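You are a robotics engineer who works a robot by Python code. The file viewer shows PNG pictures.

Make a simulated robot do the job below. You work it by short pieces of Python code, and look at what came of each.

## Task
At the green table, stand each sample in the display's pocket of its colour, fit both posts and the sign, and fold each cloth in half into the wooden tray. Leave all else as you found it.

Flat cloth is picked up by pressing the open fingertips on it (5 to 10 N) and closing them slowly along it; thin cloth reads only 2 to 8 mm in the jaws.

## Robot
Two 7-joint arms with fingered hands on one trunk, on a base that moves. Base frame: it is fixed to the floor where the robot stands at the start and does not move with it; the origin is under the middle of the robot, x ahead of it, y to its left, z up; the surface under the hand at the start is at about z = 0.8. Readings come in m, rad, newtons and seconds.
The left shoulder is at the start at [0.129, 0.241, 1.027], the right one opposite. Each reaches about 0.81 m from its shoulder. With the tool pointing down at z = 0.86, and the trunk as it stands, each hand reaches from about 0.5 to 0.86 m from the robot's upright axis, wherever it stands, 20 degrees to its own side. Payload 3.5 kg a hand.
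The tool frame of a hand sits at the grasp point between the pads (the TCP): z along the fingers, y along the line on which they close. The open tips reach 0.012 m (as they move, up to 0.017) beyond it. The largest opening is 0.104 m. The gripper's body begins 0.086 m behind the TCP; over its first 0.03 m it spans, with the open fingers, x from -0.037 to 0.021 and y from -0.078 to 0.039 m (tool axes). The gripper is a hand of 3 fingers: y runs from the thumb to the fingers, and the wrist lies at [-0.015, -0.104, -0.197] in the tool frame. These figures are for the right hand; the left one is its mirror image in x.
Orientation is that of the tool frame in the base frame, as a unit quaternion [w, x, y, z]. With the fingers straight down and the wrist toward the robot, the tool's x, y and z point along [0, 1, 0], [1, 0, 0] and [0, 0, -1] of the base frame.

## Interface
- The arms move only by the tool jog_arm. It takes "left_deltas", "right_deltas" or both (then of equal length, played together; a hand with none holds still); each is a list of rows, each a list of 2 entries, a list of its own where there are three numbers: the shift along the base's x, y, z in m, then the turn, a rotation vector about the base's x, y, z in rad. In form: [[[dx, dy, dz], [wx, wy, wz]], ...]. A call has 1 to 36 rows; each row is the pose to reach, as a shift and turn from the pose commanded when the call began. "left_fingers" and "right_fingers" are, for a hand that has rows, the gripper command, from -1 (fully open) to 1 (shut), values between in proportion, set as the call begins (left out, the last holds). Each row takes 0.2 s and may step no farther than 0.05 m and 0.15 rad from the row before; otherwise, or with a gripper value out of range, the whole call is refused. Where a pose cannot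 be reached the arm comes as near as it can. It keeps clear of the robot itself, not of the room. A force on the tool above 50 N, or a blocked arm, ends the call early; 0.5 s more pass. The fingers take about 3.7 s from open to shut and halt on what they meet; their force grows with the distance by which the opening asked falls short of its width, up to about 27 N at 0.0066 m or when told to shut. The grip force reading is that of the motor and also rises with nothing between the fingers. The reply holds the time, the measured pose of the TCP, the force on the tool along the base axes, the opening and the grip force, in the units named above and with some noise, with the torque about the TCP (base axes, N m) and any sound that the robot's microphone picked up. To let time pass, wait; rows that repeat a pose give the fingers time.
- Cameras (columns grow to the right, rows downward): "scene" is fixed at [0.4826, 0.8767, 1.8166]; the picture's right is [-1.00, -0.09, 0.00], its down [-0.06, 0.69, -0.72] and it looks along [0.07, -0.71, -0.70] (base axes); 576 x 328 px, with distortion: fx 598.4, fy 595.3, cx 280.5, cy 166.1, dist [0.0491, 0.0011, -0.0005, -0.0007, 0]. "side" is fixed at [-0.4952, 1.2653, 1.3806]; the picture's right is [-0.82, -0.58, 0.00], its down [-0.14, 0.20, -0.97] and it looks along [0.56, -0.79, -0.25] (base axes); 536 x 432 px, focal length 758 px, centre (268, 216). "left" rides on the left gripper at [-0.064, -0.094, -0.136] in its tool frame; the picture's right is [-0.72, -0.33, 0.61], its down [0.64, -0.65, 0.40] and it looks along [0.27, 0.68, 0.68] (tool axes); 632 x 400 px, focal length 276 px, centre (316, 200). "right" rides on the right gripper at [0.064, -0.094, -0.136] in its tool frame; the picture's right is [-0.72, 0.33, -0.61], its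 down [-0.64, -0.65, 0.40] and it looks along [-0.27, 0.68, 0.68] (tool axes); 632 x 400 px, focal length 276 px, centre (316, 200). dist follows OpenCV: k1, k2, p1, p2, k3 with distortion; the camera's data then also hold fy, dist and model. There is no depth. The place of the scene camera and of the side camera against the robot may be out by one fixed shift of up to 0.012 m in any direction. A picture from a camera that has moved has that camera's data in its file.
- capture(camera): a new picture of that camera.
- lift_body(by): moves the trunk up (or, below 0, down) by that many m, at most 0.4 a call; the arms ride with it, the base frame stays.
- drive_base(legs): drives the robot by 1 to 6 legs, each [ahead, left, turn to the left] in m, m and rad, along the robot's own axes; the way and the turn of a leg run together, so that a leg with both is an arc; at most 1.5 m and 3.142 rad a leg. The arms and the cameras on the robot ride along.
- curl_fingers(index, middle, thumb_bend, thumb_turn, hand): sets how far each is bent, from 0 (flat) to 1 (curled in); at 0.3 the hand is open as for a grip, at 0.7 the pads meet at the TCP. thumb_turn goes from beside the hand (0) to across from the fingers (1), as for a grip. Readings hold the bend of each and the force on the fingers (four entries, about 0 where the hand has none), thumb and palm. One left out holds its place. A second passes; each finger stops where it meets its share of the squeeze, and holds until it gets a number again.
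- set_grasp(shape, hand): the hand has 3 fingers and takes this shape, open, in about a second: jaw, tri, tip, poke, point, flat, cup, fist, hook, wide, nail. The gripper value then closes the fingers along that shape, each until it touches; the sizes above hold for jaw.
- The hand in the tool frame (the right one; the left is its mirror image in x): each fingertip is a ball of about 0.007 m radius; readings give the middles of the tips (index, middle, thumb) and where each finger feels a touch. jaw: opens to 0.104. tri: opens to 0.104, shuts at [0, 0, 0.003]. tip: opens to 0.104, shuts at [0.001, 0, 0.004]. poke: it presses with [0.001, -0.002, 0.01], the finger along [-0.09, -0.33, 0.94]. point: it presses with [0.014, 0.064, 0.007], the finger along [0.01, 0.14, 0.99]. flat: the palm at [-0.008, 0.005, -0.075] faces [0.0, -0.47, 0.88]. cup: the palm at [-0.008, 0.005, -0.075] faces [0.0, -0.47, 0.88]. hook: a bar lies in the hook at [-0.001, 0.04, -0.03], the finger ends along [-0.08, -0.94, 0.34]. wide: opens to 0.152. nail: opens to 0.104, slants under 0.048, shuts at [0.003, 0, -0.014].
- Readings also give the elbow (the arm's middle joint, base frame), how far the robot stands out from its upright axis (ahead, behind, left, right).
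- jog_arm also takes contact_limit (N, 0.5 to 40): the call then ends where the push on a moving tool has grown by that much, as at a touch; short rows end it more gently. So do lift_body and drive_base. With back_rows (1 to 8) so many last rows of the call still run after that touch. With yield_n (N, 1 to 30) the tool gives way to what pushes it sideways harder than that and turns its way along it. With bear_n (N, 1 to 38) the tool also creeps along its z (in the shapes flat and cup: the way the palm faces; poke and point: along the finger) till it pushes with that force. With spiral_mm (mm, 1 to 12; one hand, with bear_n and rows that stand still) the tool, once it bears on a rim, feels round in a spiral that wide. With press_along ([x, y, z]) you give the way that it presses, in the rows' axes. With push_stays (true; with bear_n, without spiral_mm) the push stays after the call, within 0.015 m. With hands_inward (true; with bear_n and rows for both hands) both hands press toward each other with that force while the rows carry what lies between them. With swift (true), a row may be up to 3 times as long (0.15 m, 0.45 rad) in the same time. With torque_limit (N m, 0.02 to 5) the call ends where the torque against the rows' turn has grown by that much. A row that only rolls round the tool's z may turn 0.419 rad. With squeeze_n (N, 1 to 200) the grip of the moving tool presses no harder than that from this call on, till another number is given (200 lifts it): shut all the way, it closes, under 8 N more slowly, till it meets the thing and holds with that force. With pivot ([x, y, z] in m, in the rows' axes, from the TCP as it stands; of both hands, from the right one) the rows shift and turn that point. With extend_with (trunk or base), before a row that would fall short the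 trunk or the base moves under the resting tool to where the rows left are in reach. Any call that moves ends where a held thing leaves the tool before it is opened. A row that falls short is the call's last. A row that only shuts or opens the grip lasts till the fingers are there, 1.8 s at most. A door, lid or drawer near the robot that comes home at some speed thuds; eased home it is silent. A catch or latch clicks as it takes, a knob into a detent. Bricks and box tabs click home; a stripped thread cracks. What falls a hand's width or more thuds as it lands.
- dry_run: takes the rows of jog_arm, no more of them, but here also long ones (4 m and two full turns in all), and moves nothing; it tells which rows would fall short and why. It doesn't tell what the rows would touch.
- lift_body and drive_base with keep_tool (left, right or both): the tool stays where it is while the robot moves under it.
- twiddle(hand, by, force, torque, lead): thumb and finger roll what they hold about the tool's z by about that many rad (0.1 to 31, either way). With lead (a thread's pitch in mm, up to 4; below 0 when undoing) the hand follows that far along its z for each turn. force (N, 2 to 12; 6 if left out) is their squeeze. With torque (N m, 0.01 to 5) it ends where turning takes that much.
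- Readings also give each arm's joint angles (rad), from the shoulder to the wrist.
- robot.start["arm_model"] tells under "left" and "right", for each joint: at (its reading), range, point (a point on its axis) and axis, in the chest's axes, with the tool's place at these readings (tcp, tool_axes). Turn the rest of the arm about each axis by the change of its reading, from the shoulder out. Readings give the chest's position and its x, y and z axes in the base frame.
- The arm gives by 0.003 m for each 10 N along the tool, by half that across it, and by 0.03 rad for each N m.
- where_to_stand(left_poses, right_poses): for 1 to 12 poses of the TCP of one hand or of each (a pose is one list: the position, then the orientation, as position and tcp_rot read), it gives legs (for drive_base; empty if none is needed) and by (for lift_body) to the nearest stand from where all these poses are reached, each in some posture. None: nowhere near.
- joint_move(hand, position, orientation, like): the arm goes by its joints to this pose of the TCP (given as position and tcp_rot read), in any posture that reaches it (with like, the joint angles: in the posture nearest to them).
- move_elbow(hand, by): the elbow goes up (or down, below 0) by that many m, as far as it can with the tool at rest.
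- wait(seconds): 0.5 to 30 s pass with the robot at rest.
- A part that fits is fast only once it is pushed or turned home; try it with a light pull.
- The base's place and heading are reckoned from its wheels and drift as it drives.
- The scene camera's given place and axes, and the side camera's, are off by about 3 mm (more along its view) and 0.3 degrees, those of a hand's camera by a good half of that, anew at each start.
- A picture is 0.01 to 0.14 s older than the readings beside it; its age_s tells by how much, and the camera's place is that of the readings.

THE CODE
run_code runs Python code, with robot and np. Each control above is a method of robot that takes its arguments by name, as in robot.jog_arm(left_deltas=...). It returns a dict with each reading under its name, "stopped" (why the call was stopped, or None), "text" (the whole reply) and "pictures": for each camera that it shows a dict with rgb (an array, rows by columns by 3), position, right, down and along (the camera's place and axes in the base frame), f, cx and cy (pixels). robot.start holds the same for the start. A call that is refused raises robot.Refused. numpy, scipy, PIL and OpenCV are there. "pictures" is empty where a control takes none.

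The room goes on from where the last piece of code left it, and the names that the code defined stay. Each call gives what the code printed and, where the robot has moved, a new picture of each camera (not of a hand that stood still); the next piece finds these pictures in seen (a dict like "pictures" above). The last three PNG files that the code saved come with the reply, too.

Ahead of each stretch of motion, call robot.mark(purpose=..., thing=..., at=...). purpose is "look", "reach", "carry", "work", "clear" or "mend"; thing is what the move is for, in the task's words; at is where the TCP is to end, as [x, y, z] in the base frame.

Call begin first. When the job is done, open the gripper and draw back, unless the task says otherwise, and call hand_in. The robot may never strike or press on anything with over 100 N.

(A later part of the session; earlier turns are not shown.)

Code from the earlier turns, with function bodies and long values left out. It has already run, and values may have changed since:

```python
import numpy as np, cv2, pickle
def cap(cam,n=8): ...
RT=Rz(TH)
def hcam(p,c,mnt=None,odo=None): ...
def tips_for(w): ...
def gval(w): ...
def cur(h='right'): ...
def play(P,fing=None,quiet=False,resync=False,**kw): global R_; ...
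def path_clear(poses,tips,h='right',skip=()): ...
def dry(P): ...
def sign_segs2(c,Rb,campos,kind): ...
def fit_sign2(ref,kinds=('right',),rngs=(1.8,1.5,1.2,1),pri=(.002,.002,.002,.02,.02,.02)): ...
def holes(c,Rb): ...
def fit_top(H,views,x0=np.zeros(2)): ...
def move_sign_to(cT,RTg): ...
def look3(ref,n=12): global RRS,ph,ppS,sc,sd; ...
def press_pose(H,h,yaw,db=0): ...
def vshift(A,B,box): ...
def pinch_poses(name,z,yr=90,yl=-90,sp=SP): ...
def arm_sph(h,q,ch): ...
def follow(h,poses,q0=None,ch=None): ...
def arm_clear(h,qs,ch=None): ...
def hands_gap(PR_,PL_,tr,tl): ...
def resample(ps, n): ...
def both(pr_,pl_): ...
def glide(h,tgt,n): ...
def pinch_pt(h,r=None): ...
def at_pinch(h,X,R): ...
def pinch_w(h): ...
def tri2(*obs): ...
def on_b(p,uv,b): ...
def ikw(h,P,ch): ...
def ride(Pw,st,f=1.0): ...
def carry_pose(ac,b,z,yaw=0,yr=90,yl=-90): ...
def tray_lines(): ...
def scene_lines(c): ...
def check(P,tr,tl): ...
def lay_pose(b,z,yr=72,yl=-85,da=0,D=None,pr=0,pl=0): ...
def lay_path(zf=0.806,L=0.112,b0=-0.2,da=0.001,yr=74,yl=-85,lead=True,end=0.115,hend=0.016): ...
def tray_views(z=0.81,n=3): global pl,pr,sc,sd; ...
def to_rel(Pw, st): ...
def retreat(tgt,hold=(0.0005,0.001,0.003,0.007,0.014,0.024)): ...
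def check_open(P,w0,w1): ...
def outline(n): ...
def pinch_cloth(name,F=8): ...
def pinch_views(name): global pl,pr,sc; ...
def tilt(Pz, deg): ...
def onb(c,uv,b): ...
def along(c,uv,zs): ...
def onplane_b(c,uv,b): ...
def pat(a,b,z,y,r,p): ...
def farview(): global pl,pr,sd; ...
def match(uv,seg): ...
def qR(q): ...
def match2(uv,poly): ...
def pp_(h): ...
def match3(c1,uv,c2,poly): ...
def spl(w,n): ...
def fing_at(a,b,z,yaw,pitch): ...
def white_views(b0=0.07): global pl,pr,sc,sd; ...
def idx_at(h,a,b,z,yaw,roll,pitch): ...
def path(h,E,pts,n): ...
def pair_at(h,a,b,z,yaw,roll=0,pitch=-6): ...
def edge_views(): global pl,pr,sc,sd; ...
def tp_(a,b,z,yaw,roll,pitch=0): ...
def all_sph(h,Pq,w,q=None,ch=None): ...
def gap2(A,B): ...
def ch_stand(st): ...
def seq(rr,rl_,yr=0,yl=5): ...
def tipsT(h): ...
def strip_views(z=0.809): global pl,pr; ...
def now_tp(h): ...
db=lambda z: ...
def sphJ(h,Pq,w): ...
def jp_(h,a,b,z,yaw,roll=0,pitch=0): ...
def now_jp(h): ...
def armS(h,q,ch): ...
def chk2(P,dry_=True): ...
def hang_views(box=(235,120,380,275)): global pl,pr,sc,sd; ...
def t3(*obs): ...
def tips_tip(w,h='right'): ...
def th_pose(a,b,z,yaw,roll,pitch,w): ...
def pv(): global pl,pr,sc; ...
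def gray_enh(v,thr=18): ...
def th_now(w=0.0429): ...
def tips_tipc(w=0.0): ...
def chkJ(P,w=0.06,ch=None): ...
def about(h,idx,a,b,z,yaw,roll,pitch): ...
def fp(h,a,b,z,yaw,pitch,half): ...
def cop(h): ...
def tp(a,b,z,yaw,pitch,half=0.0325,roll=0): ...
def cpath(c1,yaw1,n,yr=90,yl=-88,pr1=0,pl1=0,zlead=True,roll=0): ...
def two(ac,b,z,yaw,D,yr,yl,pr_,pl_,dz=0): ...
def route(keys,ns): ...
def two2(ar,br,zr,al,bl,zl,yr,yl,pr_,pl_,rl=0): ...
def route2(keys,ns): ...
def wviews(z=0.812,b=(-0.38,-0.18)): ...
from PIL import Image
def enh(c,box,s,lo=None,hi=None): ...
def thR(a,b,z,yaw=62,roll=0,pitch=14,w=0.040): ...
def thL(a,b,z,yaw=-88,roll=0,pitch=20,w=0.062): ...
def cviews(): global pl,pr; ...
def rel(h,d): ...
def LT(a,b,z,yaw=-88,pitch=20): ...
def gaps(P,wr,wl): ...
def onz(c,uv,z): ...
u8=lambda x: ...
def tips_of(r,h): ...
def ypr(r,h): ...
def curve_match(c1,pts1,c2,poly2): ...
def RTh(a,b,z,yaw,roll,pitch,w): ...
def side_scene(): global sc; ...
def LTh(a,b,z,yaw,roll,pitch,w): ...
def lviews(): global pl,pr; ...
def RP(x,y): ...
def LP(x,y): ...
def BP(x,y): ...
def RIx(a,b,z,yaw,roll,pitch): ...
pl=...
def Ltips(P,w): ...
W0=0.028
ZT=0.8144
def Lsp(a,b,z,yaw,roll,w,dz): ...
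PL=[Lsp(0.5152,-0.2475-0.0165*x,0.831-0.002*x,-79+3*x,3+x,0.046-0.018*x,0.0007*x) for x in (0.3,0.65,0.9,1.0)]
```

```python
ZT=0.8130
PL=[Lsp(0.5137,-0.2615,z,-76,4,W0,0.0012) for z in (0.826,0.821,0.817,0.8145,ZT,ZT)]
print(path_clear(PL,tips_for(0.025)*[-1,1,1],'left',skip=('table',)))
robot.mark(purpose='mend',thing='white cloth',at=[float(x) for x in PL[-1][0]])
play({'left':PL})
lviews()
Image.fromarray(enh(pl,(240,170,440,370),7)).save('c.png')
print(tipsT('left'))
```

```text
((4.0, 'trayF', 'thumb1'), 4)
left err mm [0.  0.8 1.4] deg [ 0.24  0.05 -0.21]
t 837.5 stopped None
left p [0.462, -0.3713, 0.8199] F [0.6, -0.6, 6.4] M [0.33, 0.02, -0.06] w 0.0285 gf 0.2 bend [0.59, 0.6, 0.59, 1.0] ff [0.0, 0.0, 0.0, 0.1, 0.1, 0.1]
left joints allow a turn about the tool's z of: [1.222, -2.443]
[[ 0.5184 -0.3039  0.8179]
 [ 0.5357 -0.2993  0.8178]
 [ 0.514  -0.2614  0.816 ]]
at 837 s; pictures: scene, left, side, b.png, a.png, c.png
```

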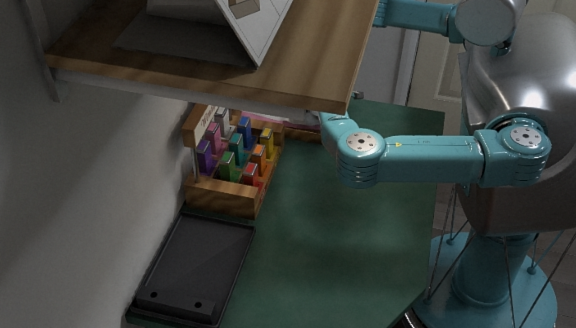

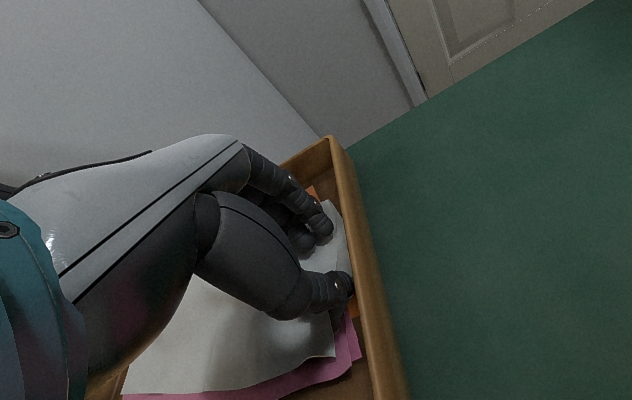

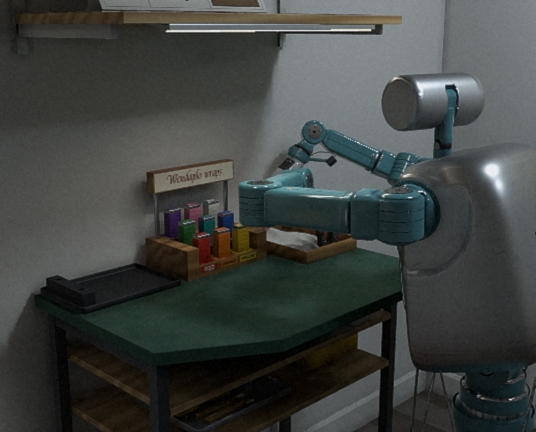

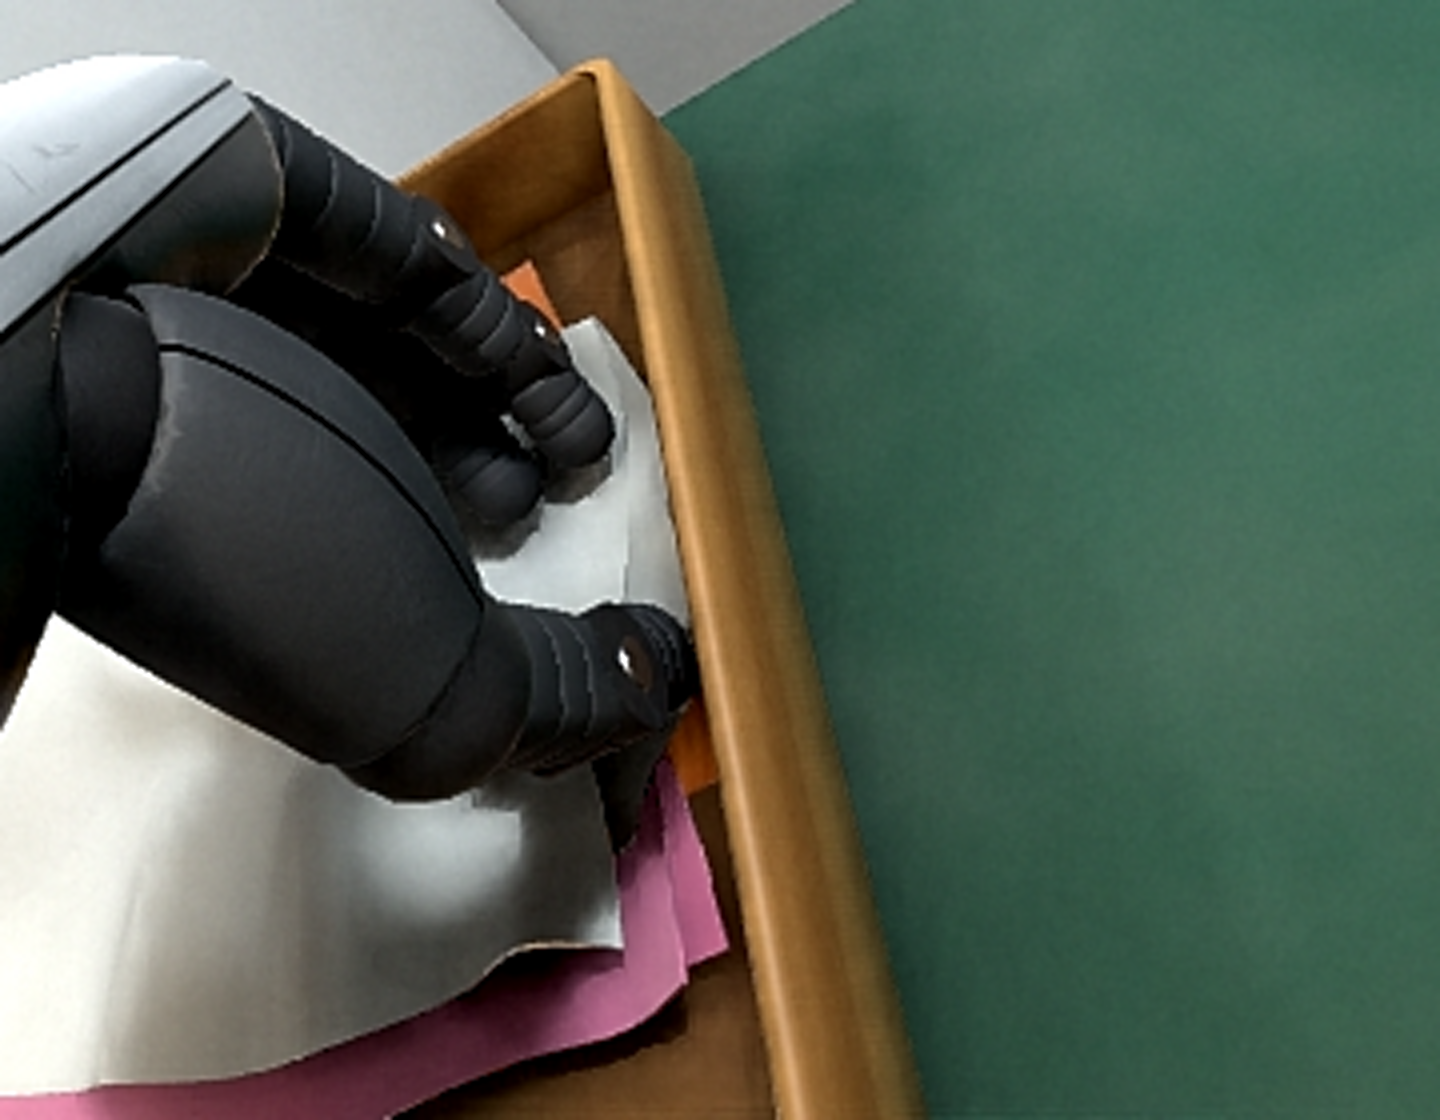

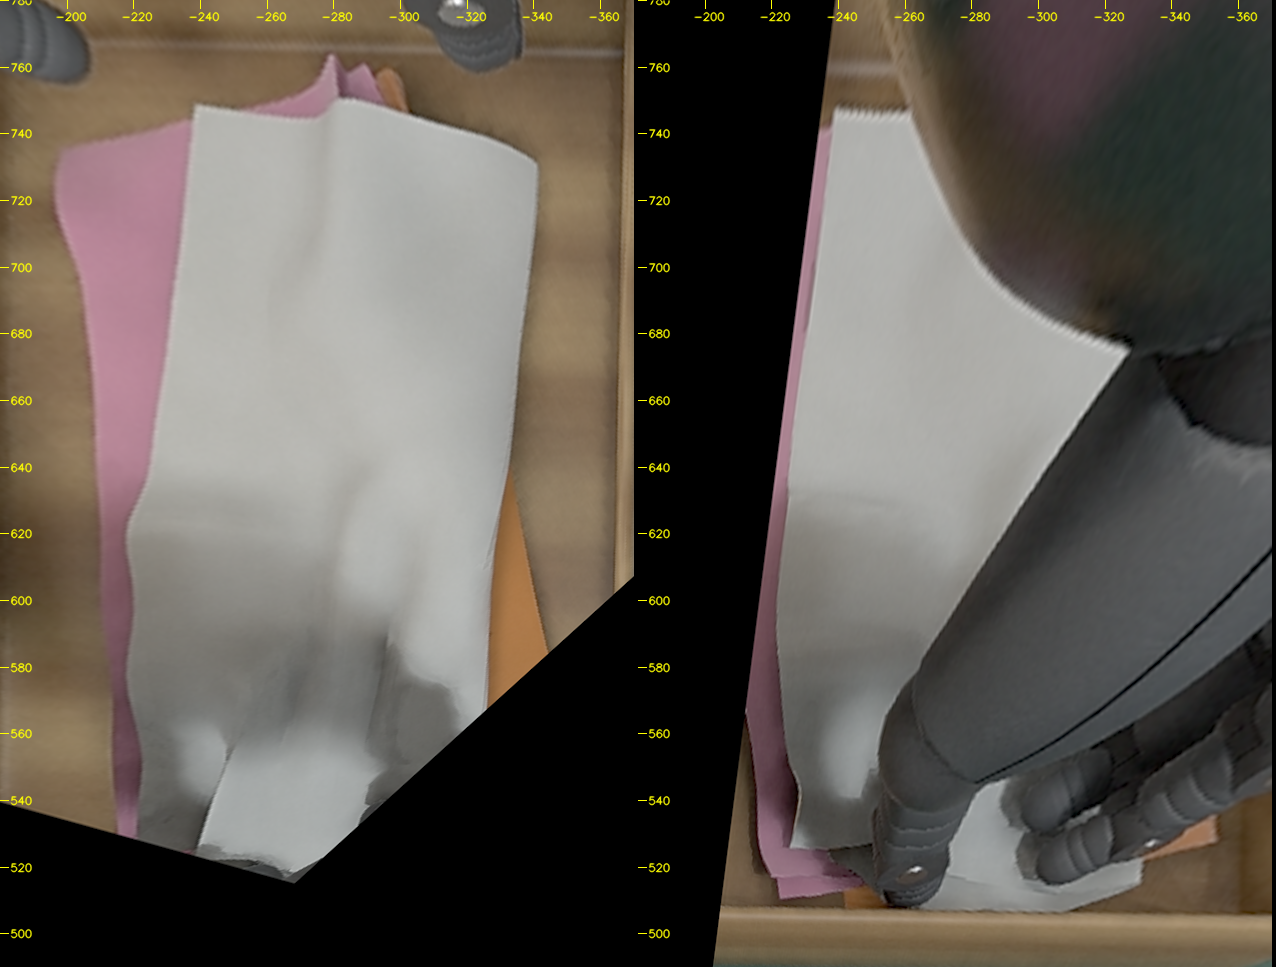

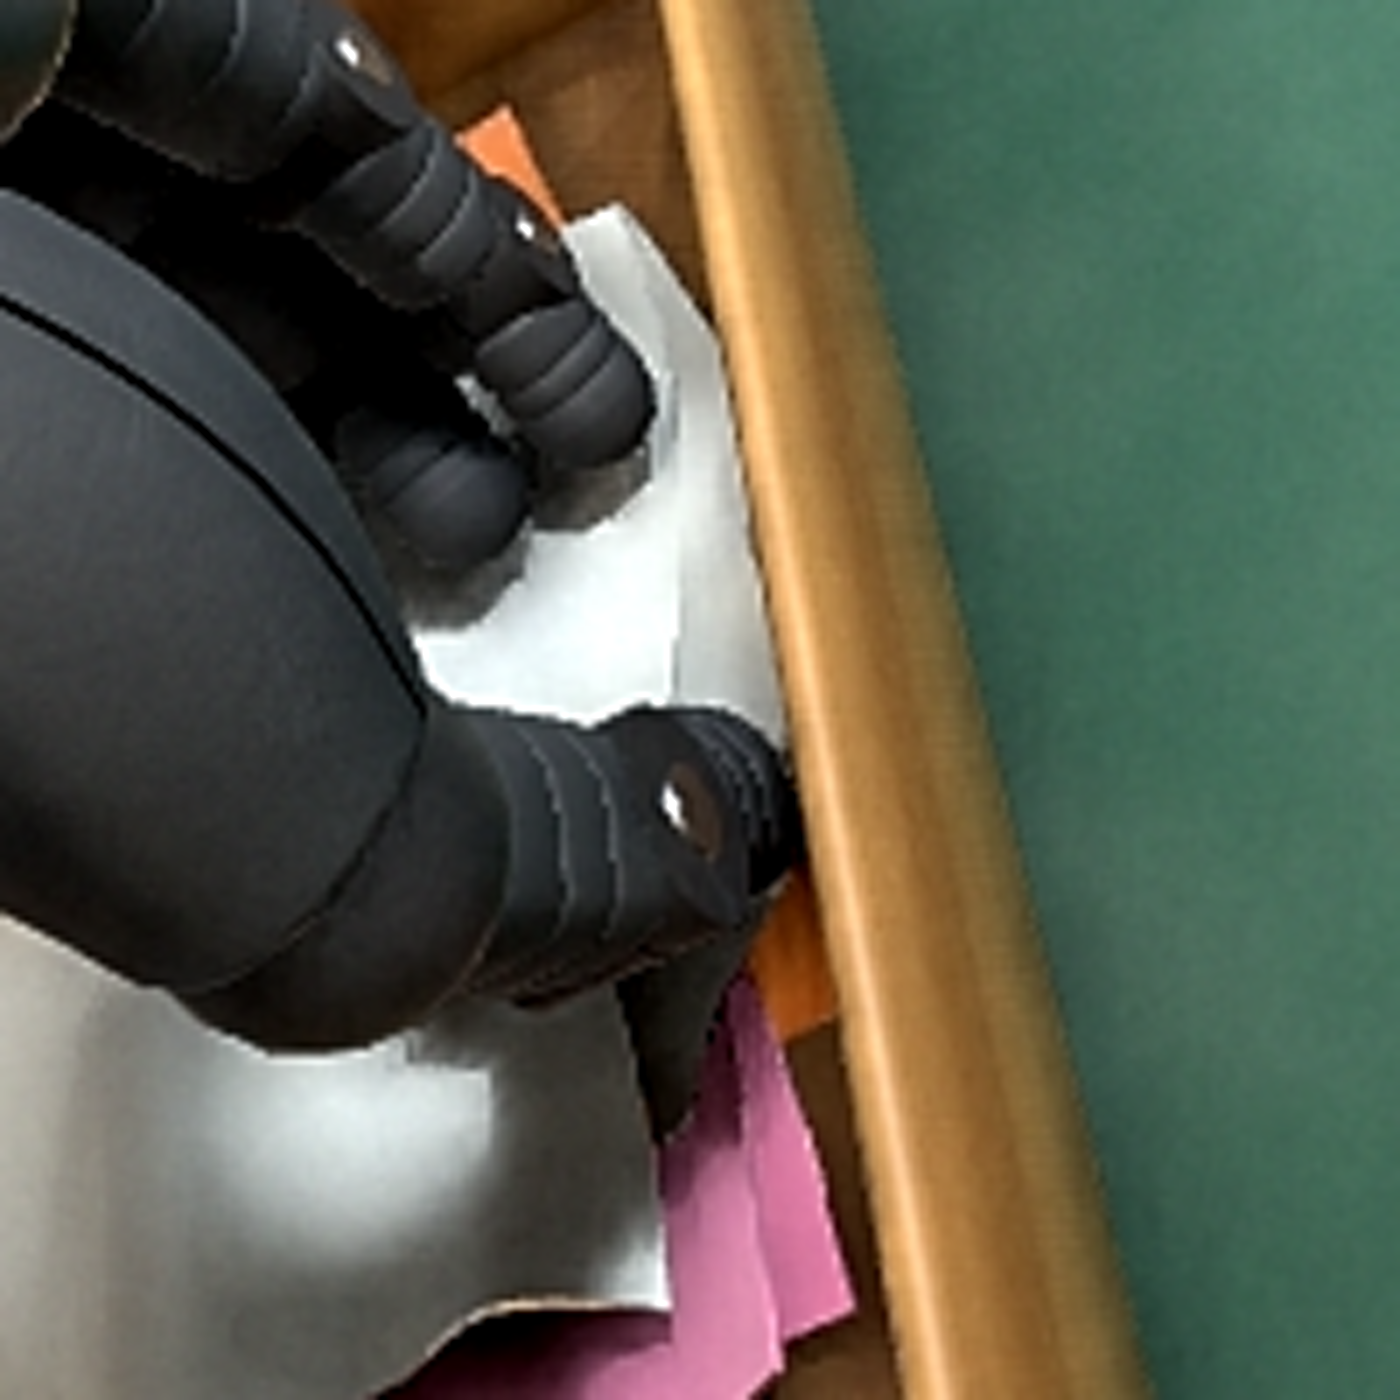

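```python
ZT=0.8133; DZ=-0.0009
robot.mark(purpose='work',thing='white cloth',at=[float(x) for x in Lsp(0.5147,-0.2415,ZT,-80.5,4,0.048,DZ)[0]])
play({'left':[Lsp(0.5137,-0.2615,ZT,-76,4,W0,DZ)]})
print(tipsT('left'))
PL=[Lsp(0.5137+0.001*x,-0.2615+0.020*x,ZT,-76-4.5*x,4,W0+0.020*x,DZ) for x in (0.28,0.56,0.84,1.0,1.0)]
play({'left':PL},{'left':gval(0.048)})
lviews()
Image.fromarray(enh(pl,(240,170,440,380),7)).save('c.png')
print(tipsT('left'))
```

```text
left err mm [0.2 0.2 2.1] deg [-0.18 -0.07 -0.1 ]
t 838.2 stopped None
left p [0.4621, -0.3722, 0.8198] F [-0.5, -1.4, 4.1] M [0.15, -0.06, -0.02] w 0.0273 gf 0.0 bend [0.59, 0.6, 0.59, 1.0] ff [0.0, 0.0, 0.0, 0.1, 0.0, 0.0]
left joints allow a turn about the tool's z of: [1.222, -2.269]
[[ 0.5186 -0.3047  0.8168]
 [ 0.5348 -0.2998  0.8155]
 [ 0.5139 -0.26    0.8166]]
left err mm [-0.3 -0.3  1.3] deg [-0.25  0.24  0.06]
t 839.6 stopped None
left p [0.4643, -0.3633, 0.819] F [-0.2, -1.5, 3.9] M [-0.01, -0.06, -0.04] w 0.0414 gf 6.1 bend [0.58, 0.51, 0.56, 1.0] ff [0.0, 0.0, 0.2, 0.0, 0.0, 0.1]
left joints allow a turn about the tool's z of: [1.047, -2.443]
[[ 0.5172 -0.2964  0.8171]
 [ 0.536  -0.3028  0.8159]
 [ 0.5161 -0.2504  0.8169]]
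at 840 s; pictures: scene, left, side, b.png, a.png, c.png
```

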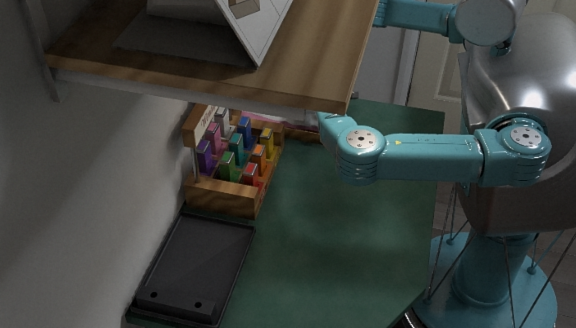

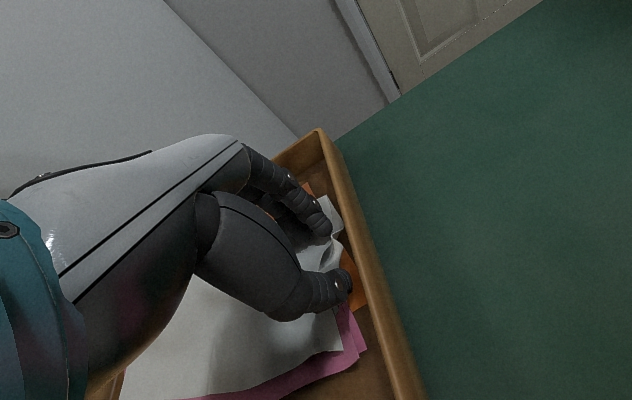

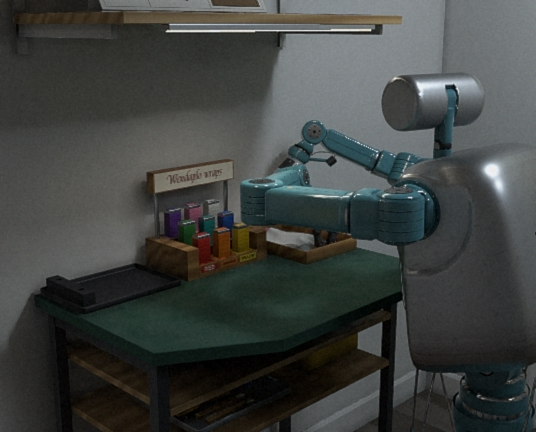

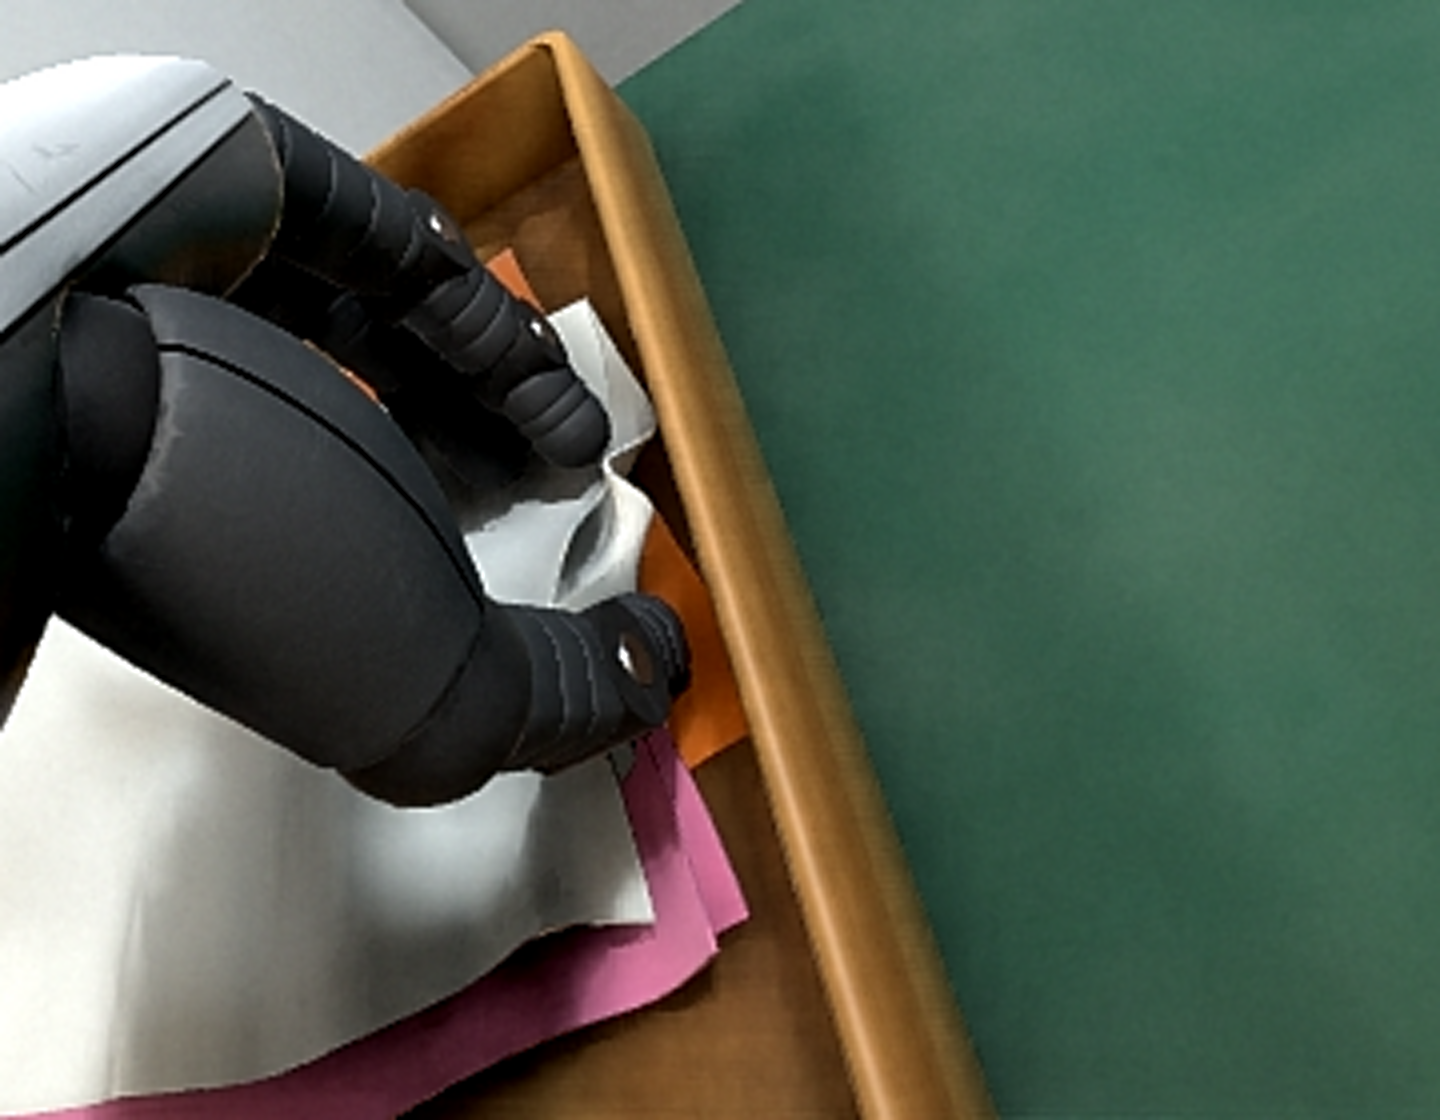

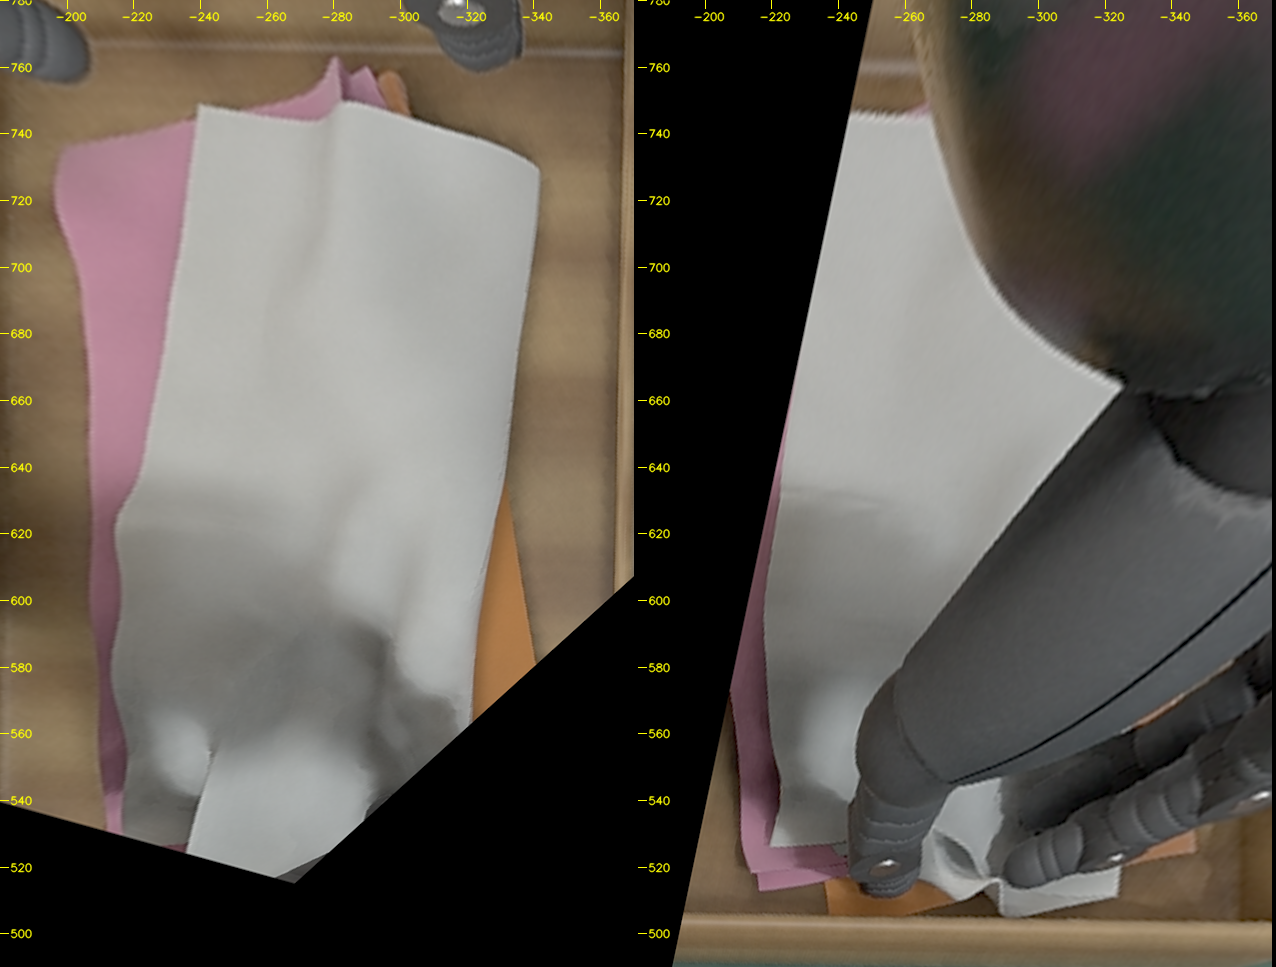

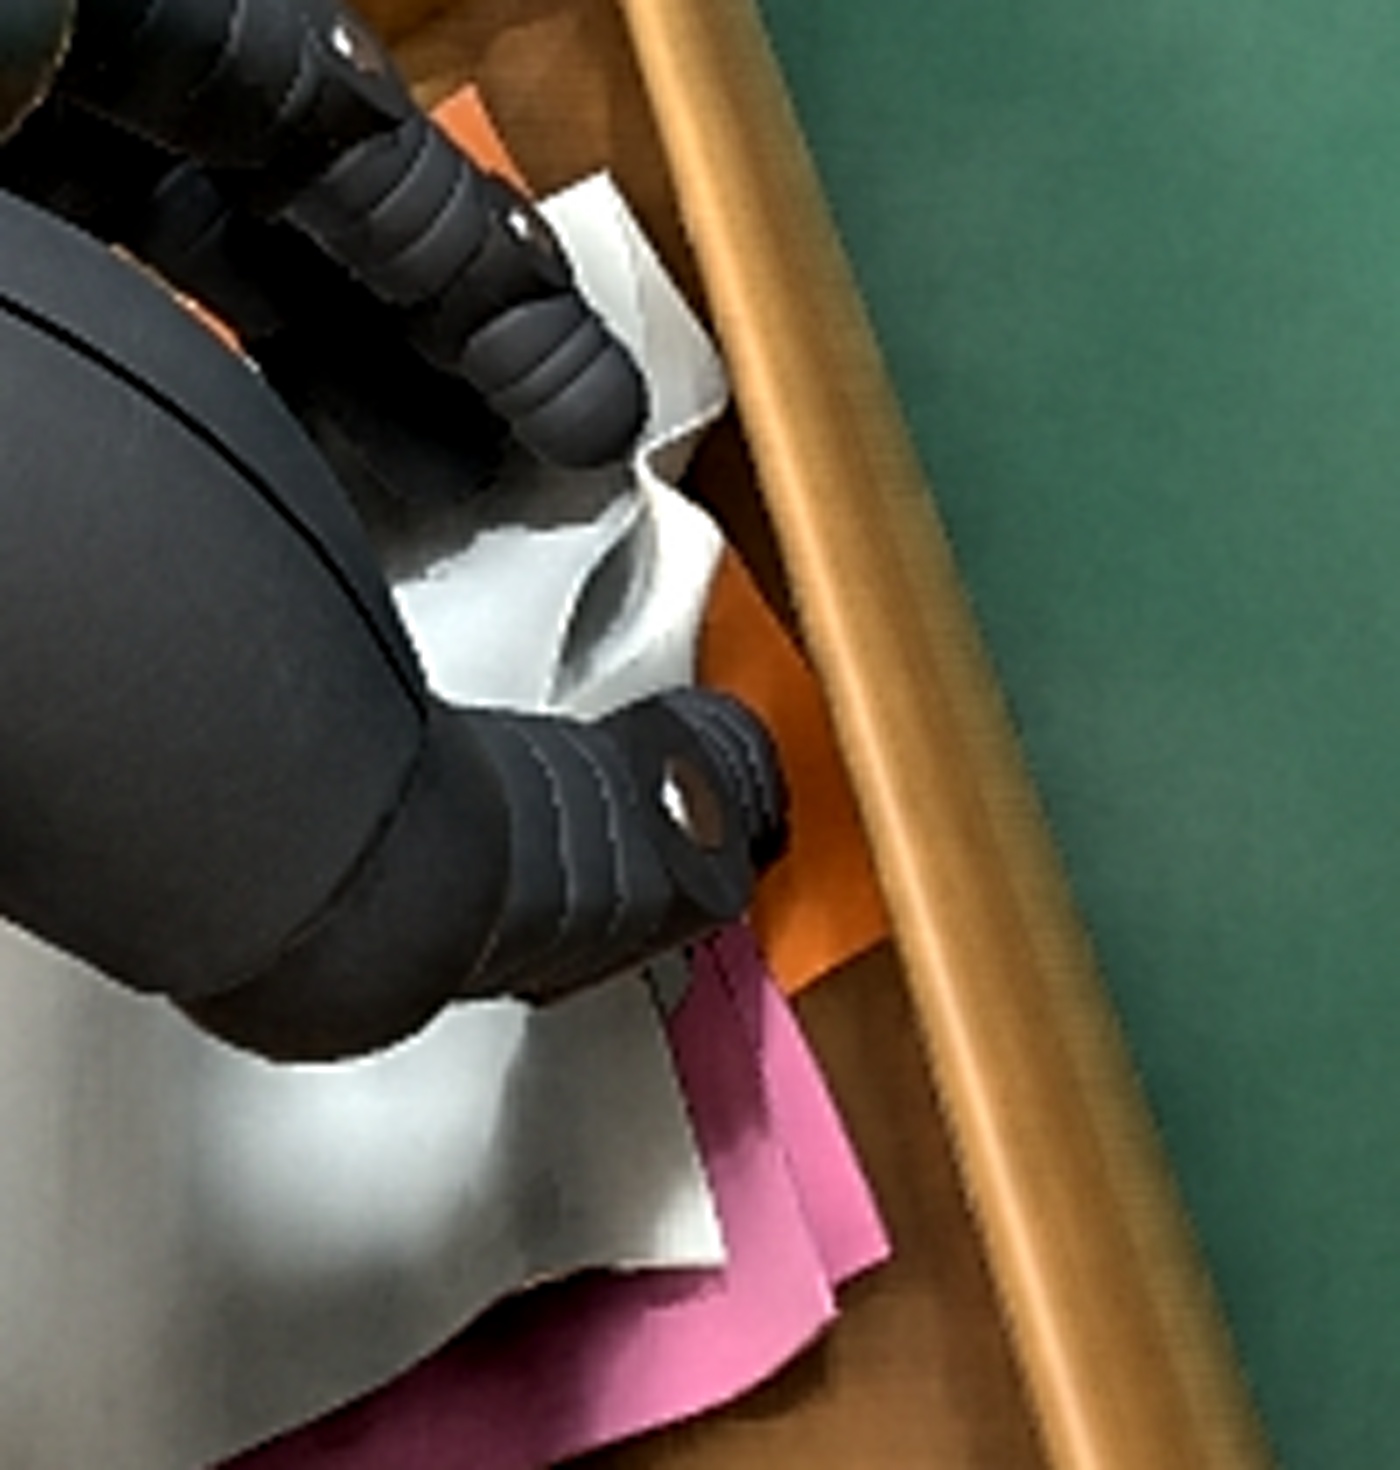

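```python
PL=[Lsp(0.5147,-0.2415,0.820,-80.5,4,0.048,DZ),Lsp(0.5155,-0.2415,0.832,-80,4,0.048,DZ),LTh(0.522,-0.241,0.847,-79,3,3,0.048),LTh(0.540,-0.240,0.858,-77,2,8,0.048),LTh(0.562,-0.239,0.862,-76,1,13,0.048),LTh(0.578,-0.238,0.862,-75,0,16,0.048),LTh(0.582,-0.238,0.862,-75,0,17,0.048)]
g=gaps({'left':PL,'right':[cur('right')]*7},0.07,0.048); print(g); d=dry({'left':PL}); print(d)
pc=path_clear(PL,tips_for(0.048)*[-1,1,1],'left',skip=('table',)); print(pc)
if min(g[0])>15 and 'every row' in d and pc[0][0]>3:
    robot.mark(purpose='clear',thing='white cloth',at=[float(x) for x in PL[-1][0]])
    play({'left':PL})
    lviews()
    pl=hcam(cap('left',25),'left')
    Image.fromarray(enh(pl,(380,180,560,380),7)).save('c.png')
    print(tipsT('left'),(pl['position']@RT).round(3))
```

```text
([109, 110, 107, 92, 72, 59, 56], (41, 'wall', 0), (80, 'blockR', 6))
every row is in reach
((7.5, 'trayF', 'thumb1'), 0)
left err mm [ 0.6  1.2 -1. ] deg [ 0.43 -0.05 -0.09]
t 841.9 stopped None
left p [0.5346, -0.3673, 0.874] F [-0.6, -1.2, 1.0] M [0.24, -0.03, 0.03] w 0.0465 gf 0.0 bend [0.52, 0.51, 0.52, 1.0] ff [0.1, 0.0, 0.0, 0.0, 0.0, 0.0]
left joints allow a turn about the tool's z of: [0.873, -0.349]
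[[ 0.5921 -0.2956  0.8788]
 [ 0.6083 -0.2917  0.8794]
 [ 0.5828 -0.2364  0.8621]] [ 0.495 -0.156  0.977]
at 842 s; pictures: scene, left, side, b.png, a.png, c.png
```

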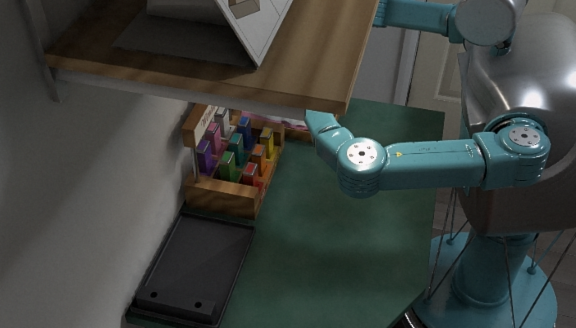

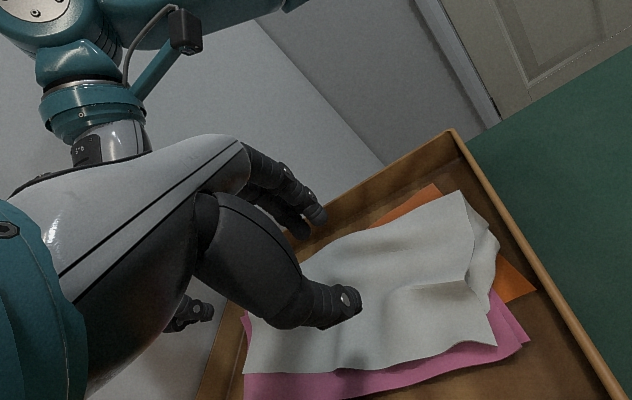

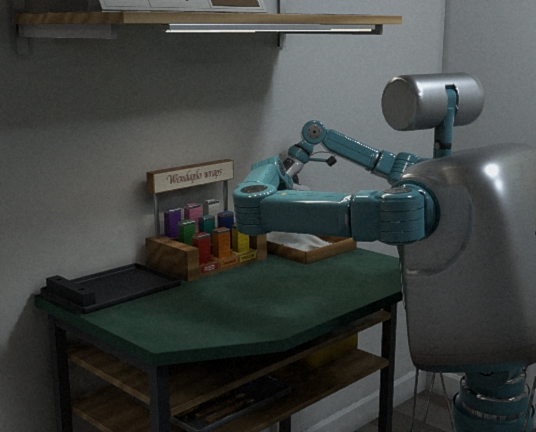

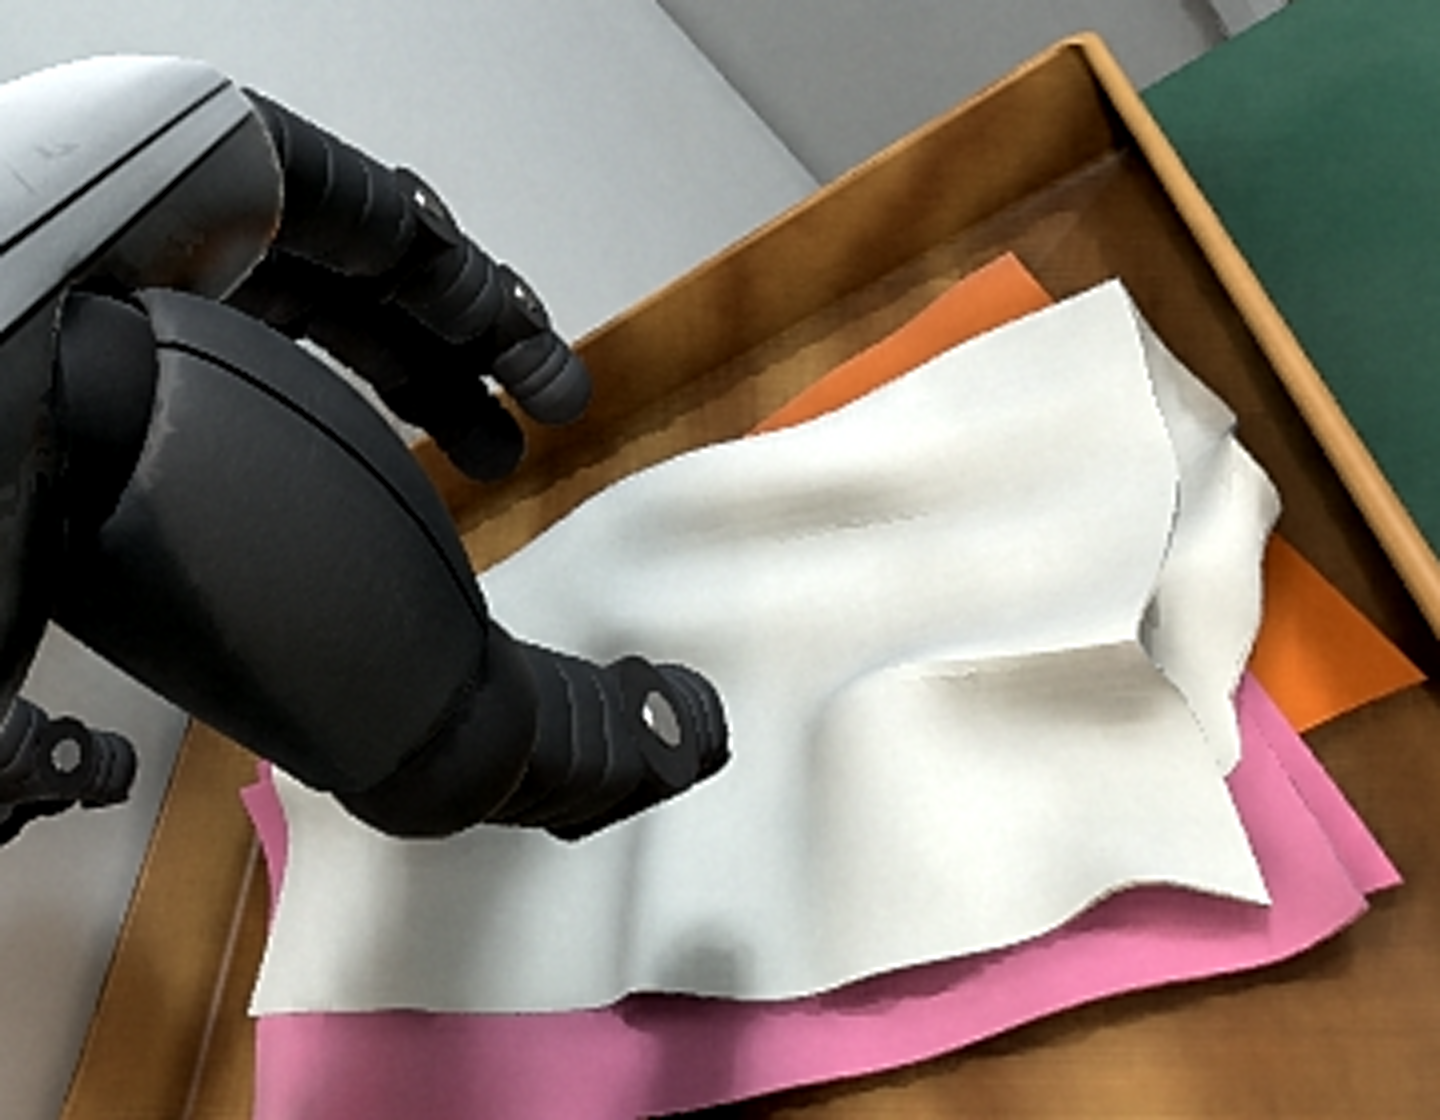

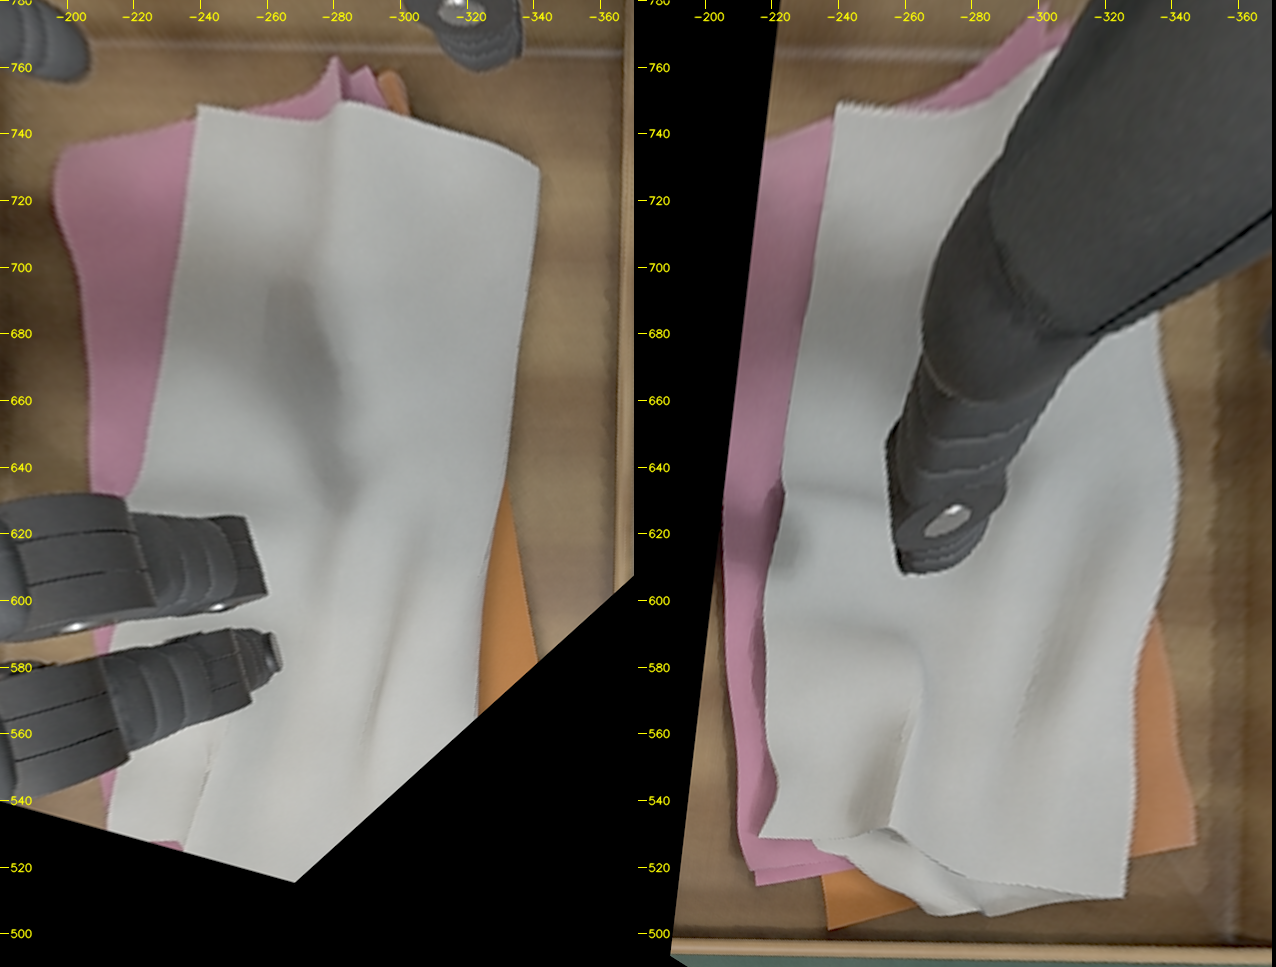

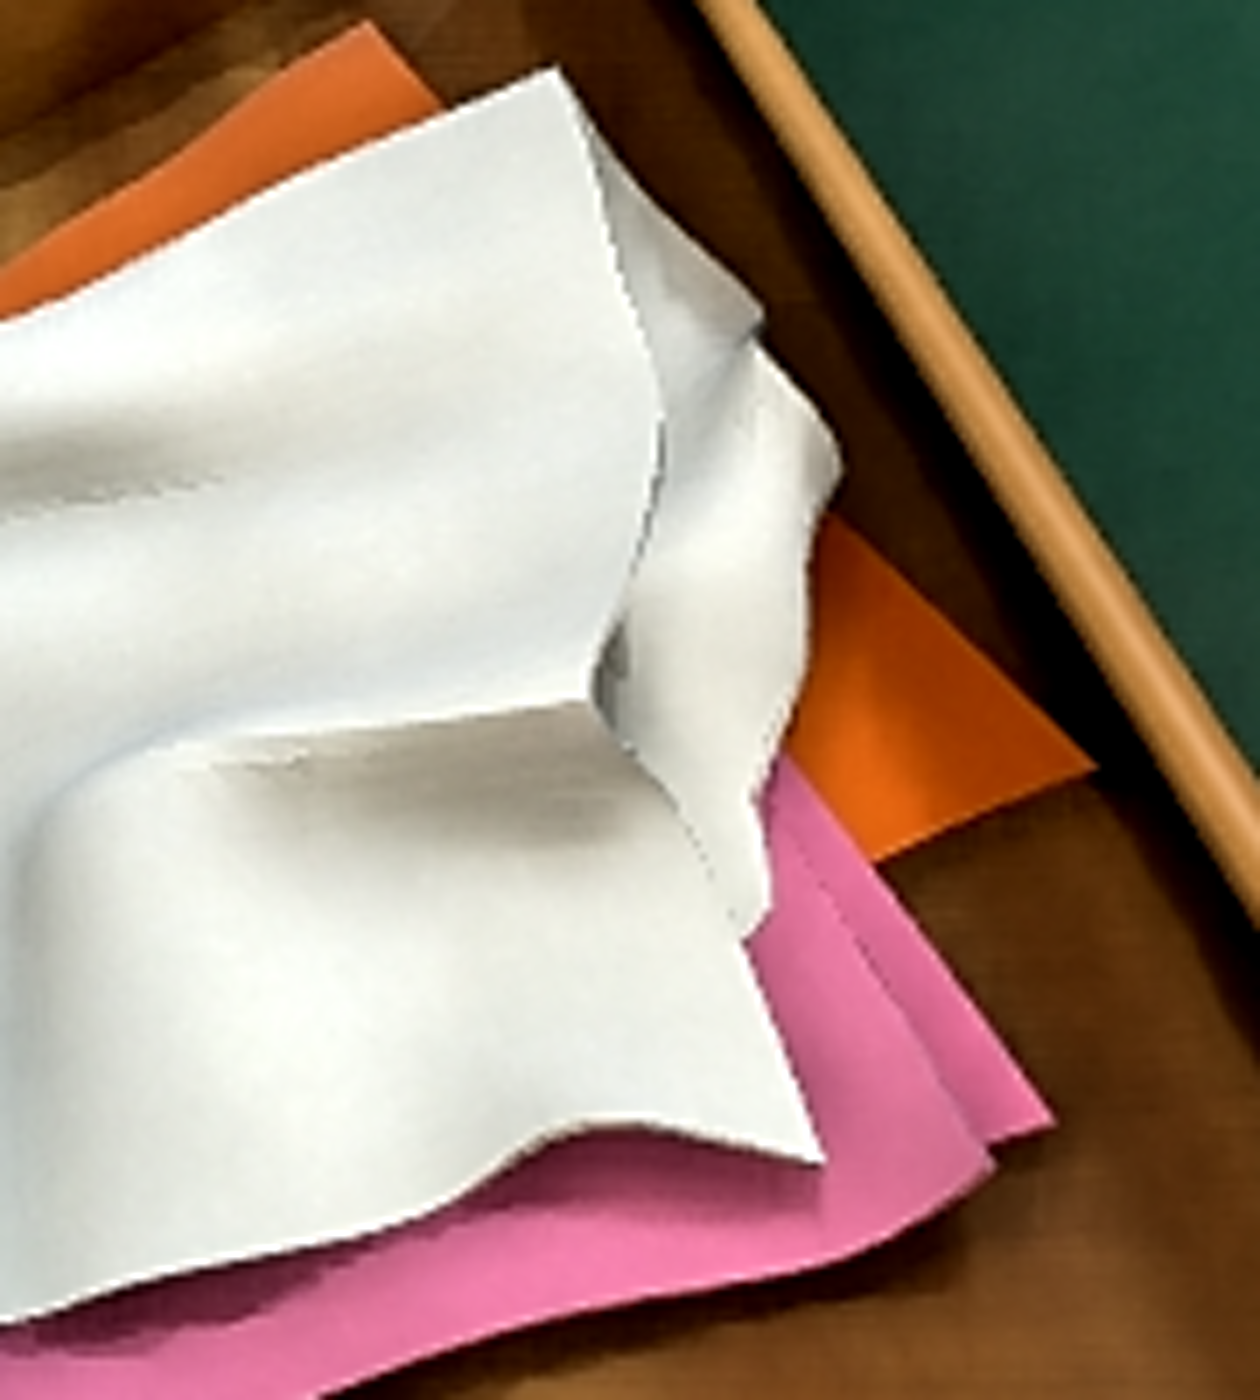

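```python
WL=0.048
PL=[LTh(0.577,-0.237,0.859,-75,0,18,WL),LTh(0.564,-0.234,0.850,-75,0,21,WL),LTh(0.551,-0.231,0.839,-76,0,24,WL),LTh(0.546,-0.2295,0.829,-76,0,25,WL),LTh(0.5445,-0.229,0.822,-76,0,25,WL),LTh(0.544,-0.229,0.818,-76,0,25,WL),LTh(0.544,-0.229,0.8162,-76,0,25,WL)]
P2=[LTh(0.545,-0.257,0.8162,-76,0,25,WL)]
print(Ltips(PL[-1],WL),Ltips(P2[0],WL))
g=gaps({'left':PL+P2,'right':[cur('right')]*8},0.07,WL); print(g); d=dry({'left':PL+P2}); print(d)
pc=path_clear(PL+P2,tips_for(WL)*[-1,1,1],'left',skip=('table',)); print(pc)
if min(g[0])>15 and g[2][0]>8 and 'every row' in d and pc[0][0]>5:
    robot.mark(purpose='reach',thing='white cloth',at=[float(x) for x in PL[-1][0]])
    play({'left':PL})
    lviews()
    Image.fromarray(enh(pl,(240,200,440,400),7)).save('c.png')
    print(tipsT('left'))
```

```text
[[ 0.5519 -0.2854  0.8426]
 [ 0.5685 -0.2817  0.8417]
 [ 0.544  -0.229   0.8162]] [[ 0.5529 -0.3134  0.8426]
 [ 0.5695 -0.3097  0.8417]
 [ 0.545  -0.257   0.8162]]
([62, 78, 96, 104, 107, 109, 109, 107], (41, 'wall', 0), (48, 'blockR', 6))
every row is in reach
((22.0, 'trayL', 'thumb1'), 6)
left err mm [-0.3  1.  -0. ] deg [ 0.15  0.15 -0.24]
t 843.5 stopped None
left p [0.4972, -0.35, 0.8331] F [0.1, -2.3, 2.1] M [0.43, 0.04, -0.03] w 0.0465 gf 0.1 bend [0.52, 0.51, 0.52, 1.0] ff [0.1, 0.0, 0.0, 0.1, 0.0, 0.0]
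left joints allow a turn about the tool's z of: [2.443, 0.0]
[[ 0.5515 -0.284   0.8422]
 [ 0.5677 -0.2804  0.8429]
 [ 0.544  -0.2277  0.8171]]
at 844 s; pictures: scene, left, side, b.png, a.png, c.png
```

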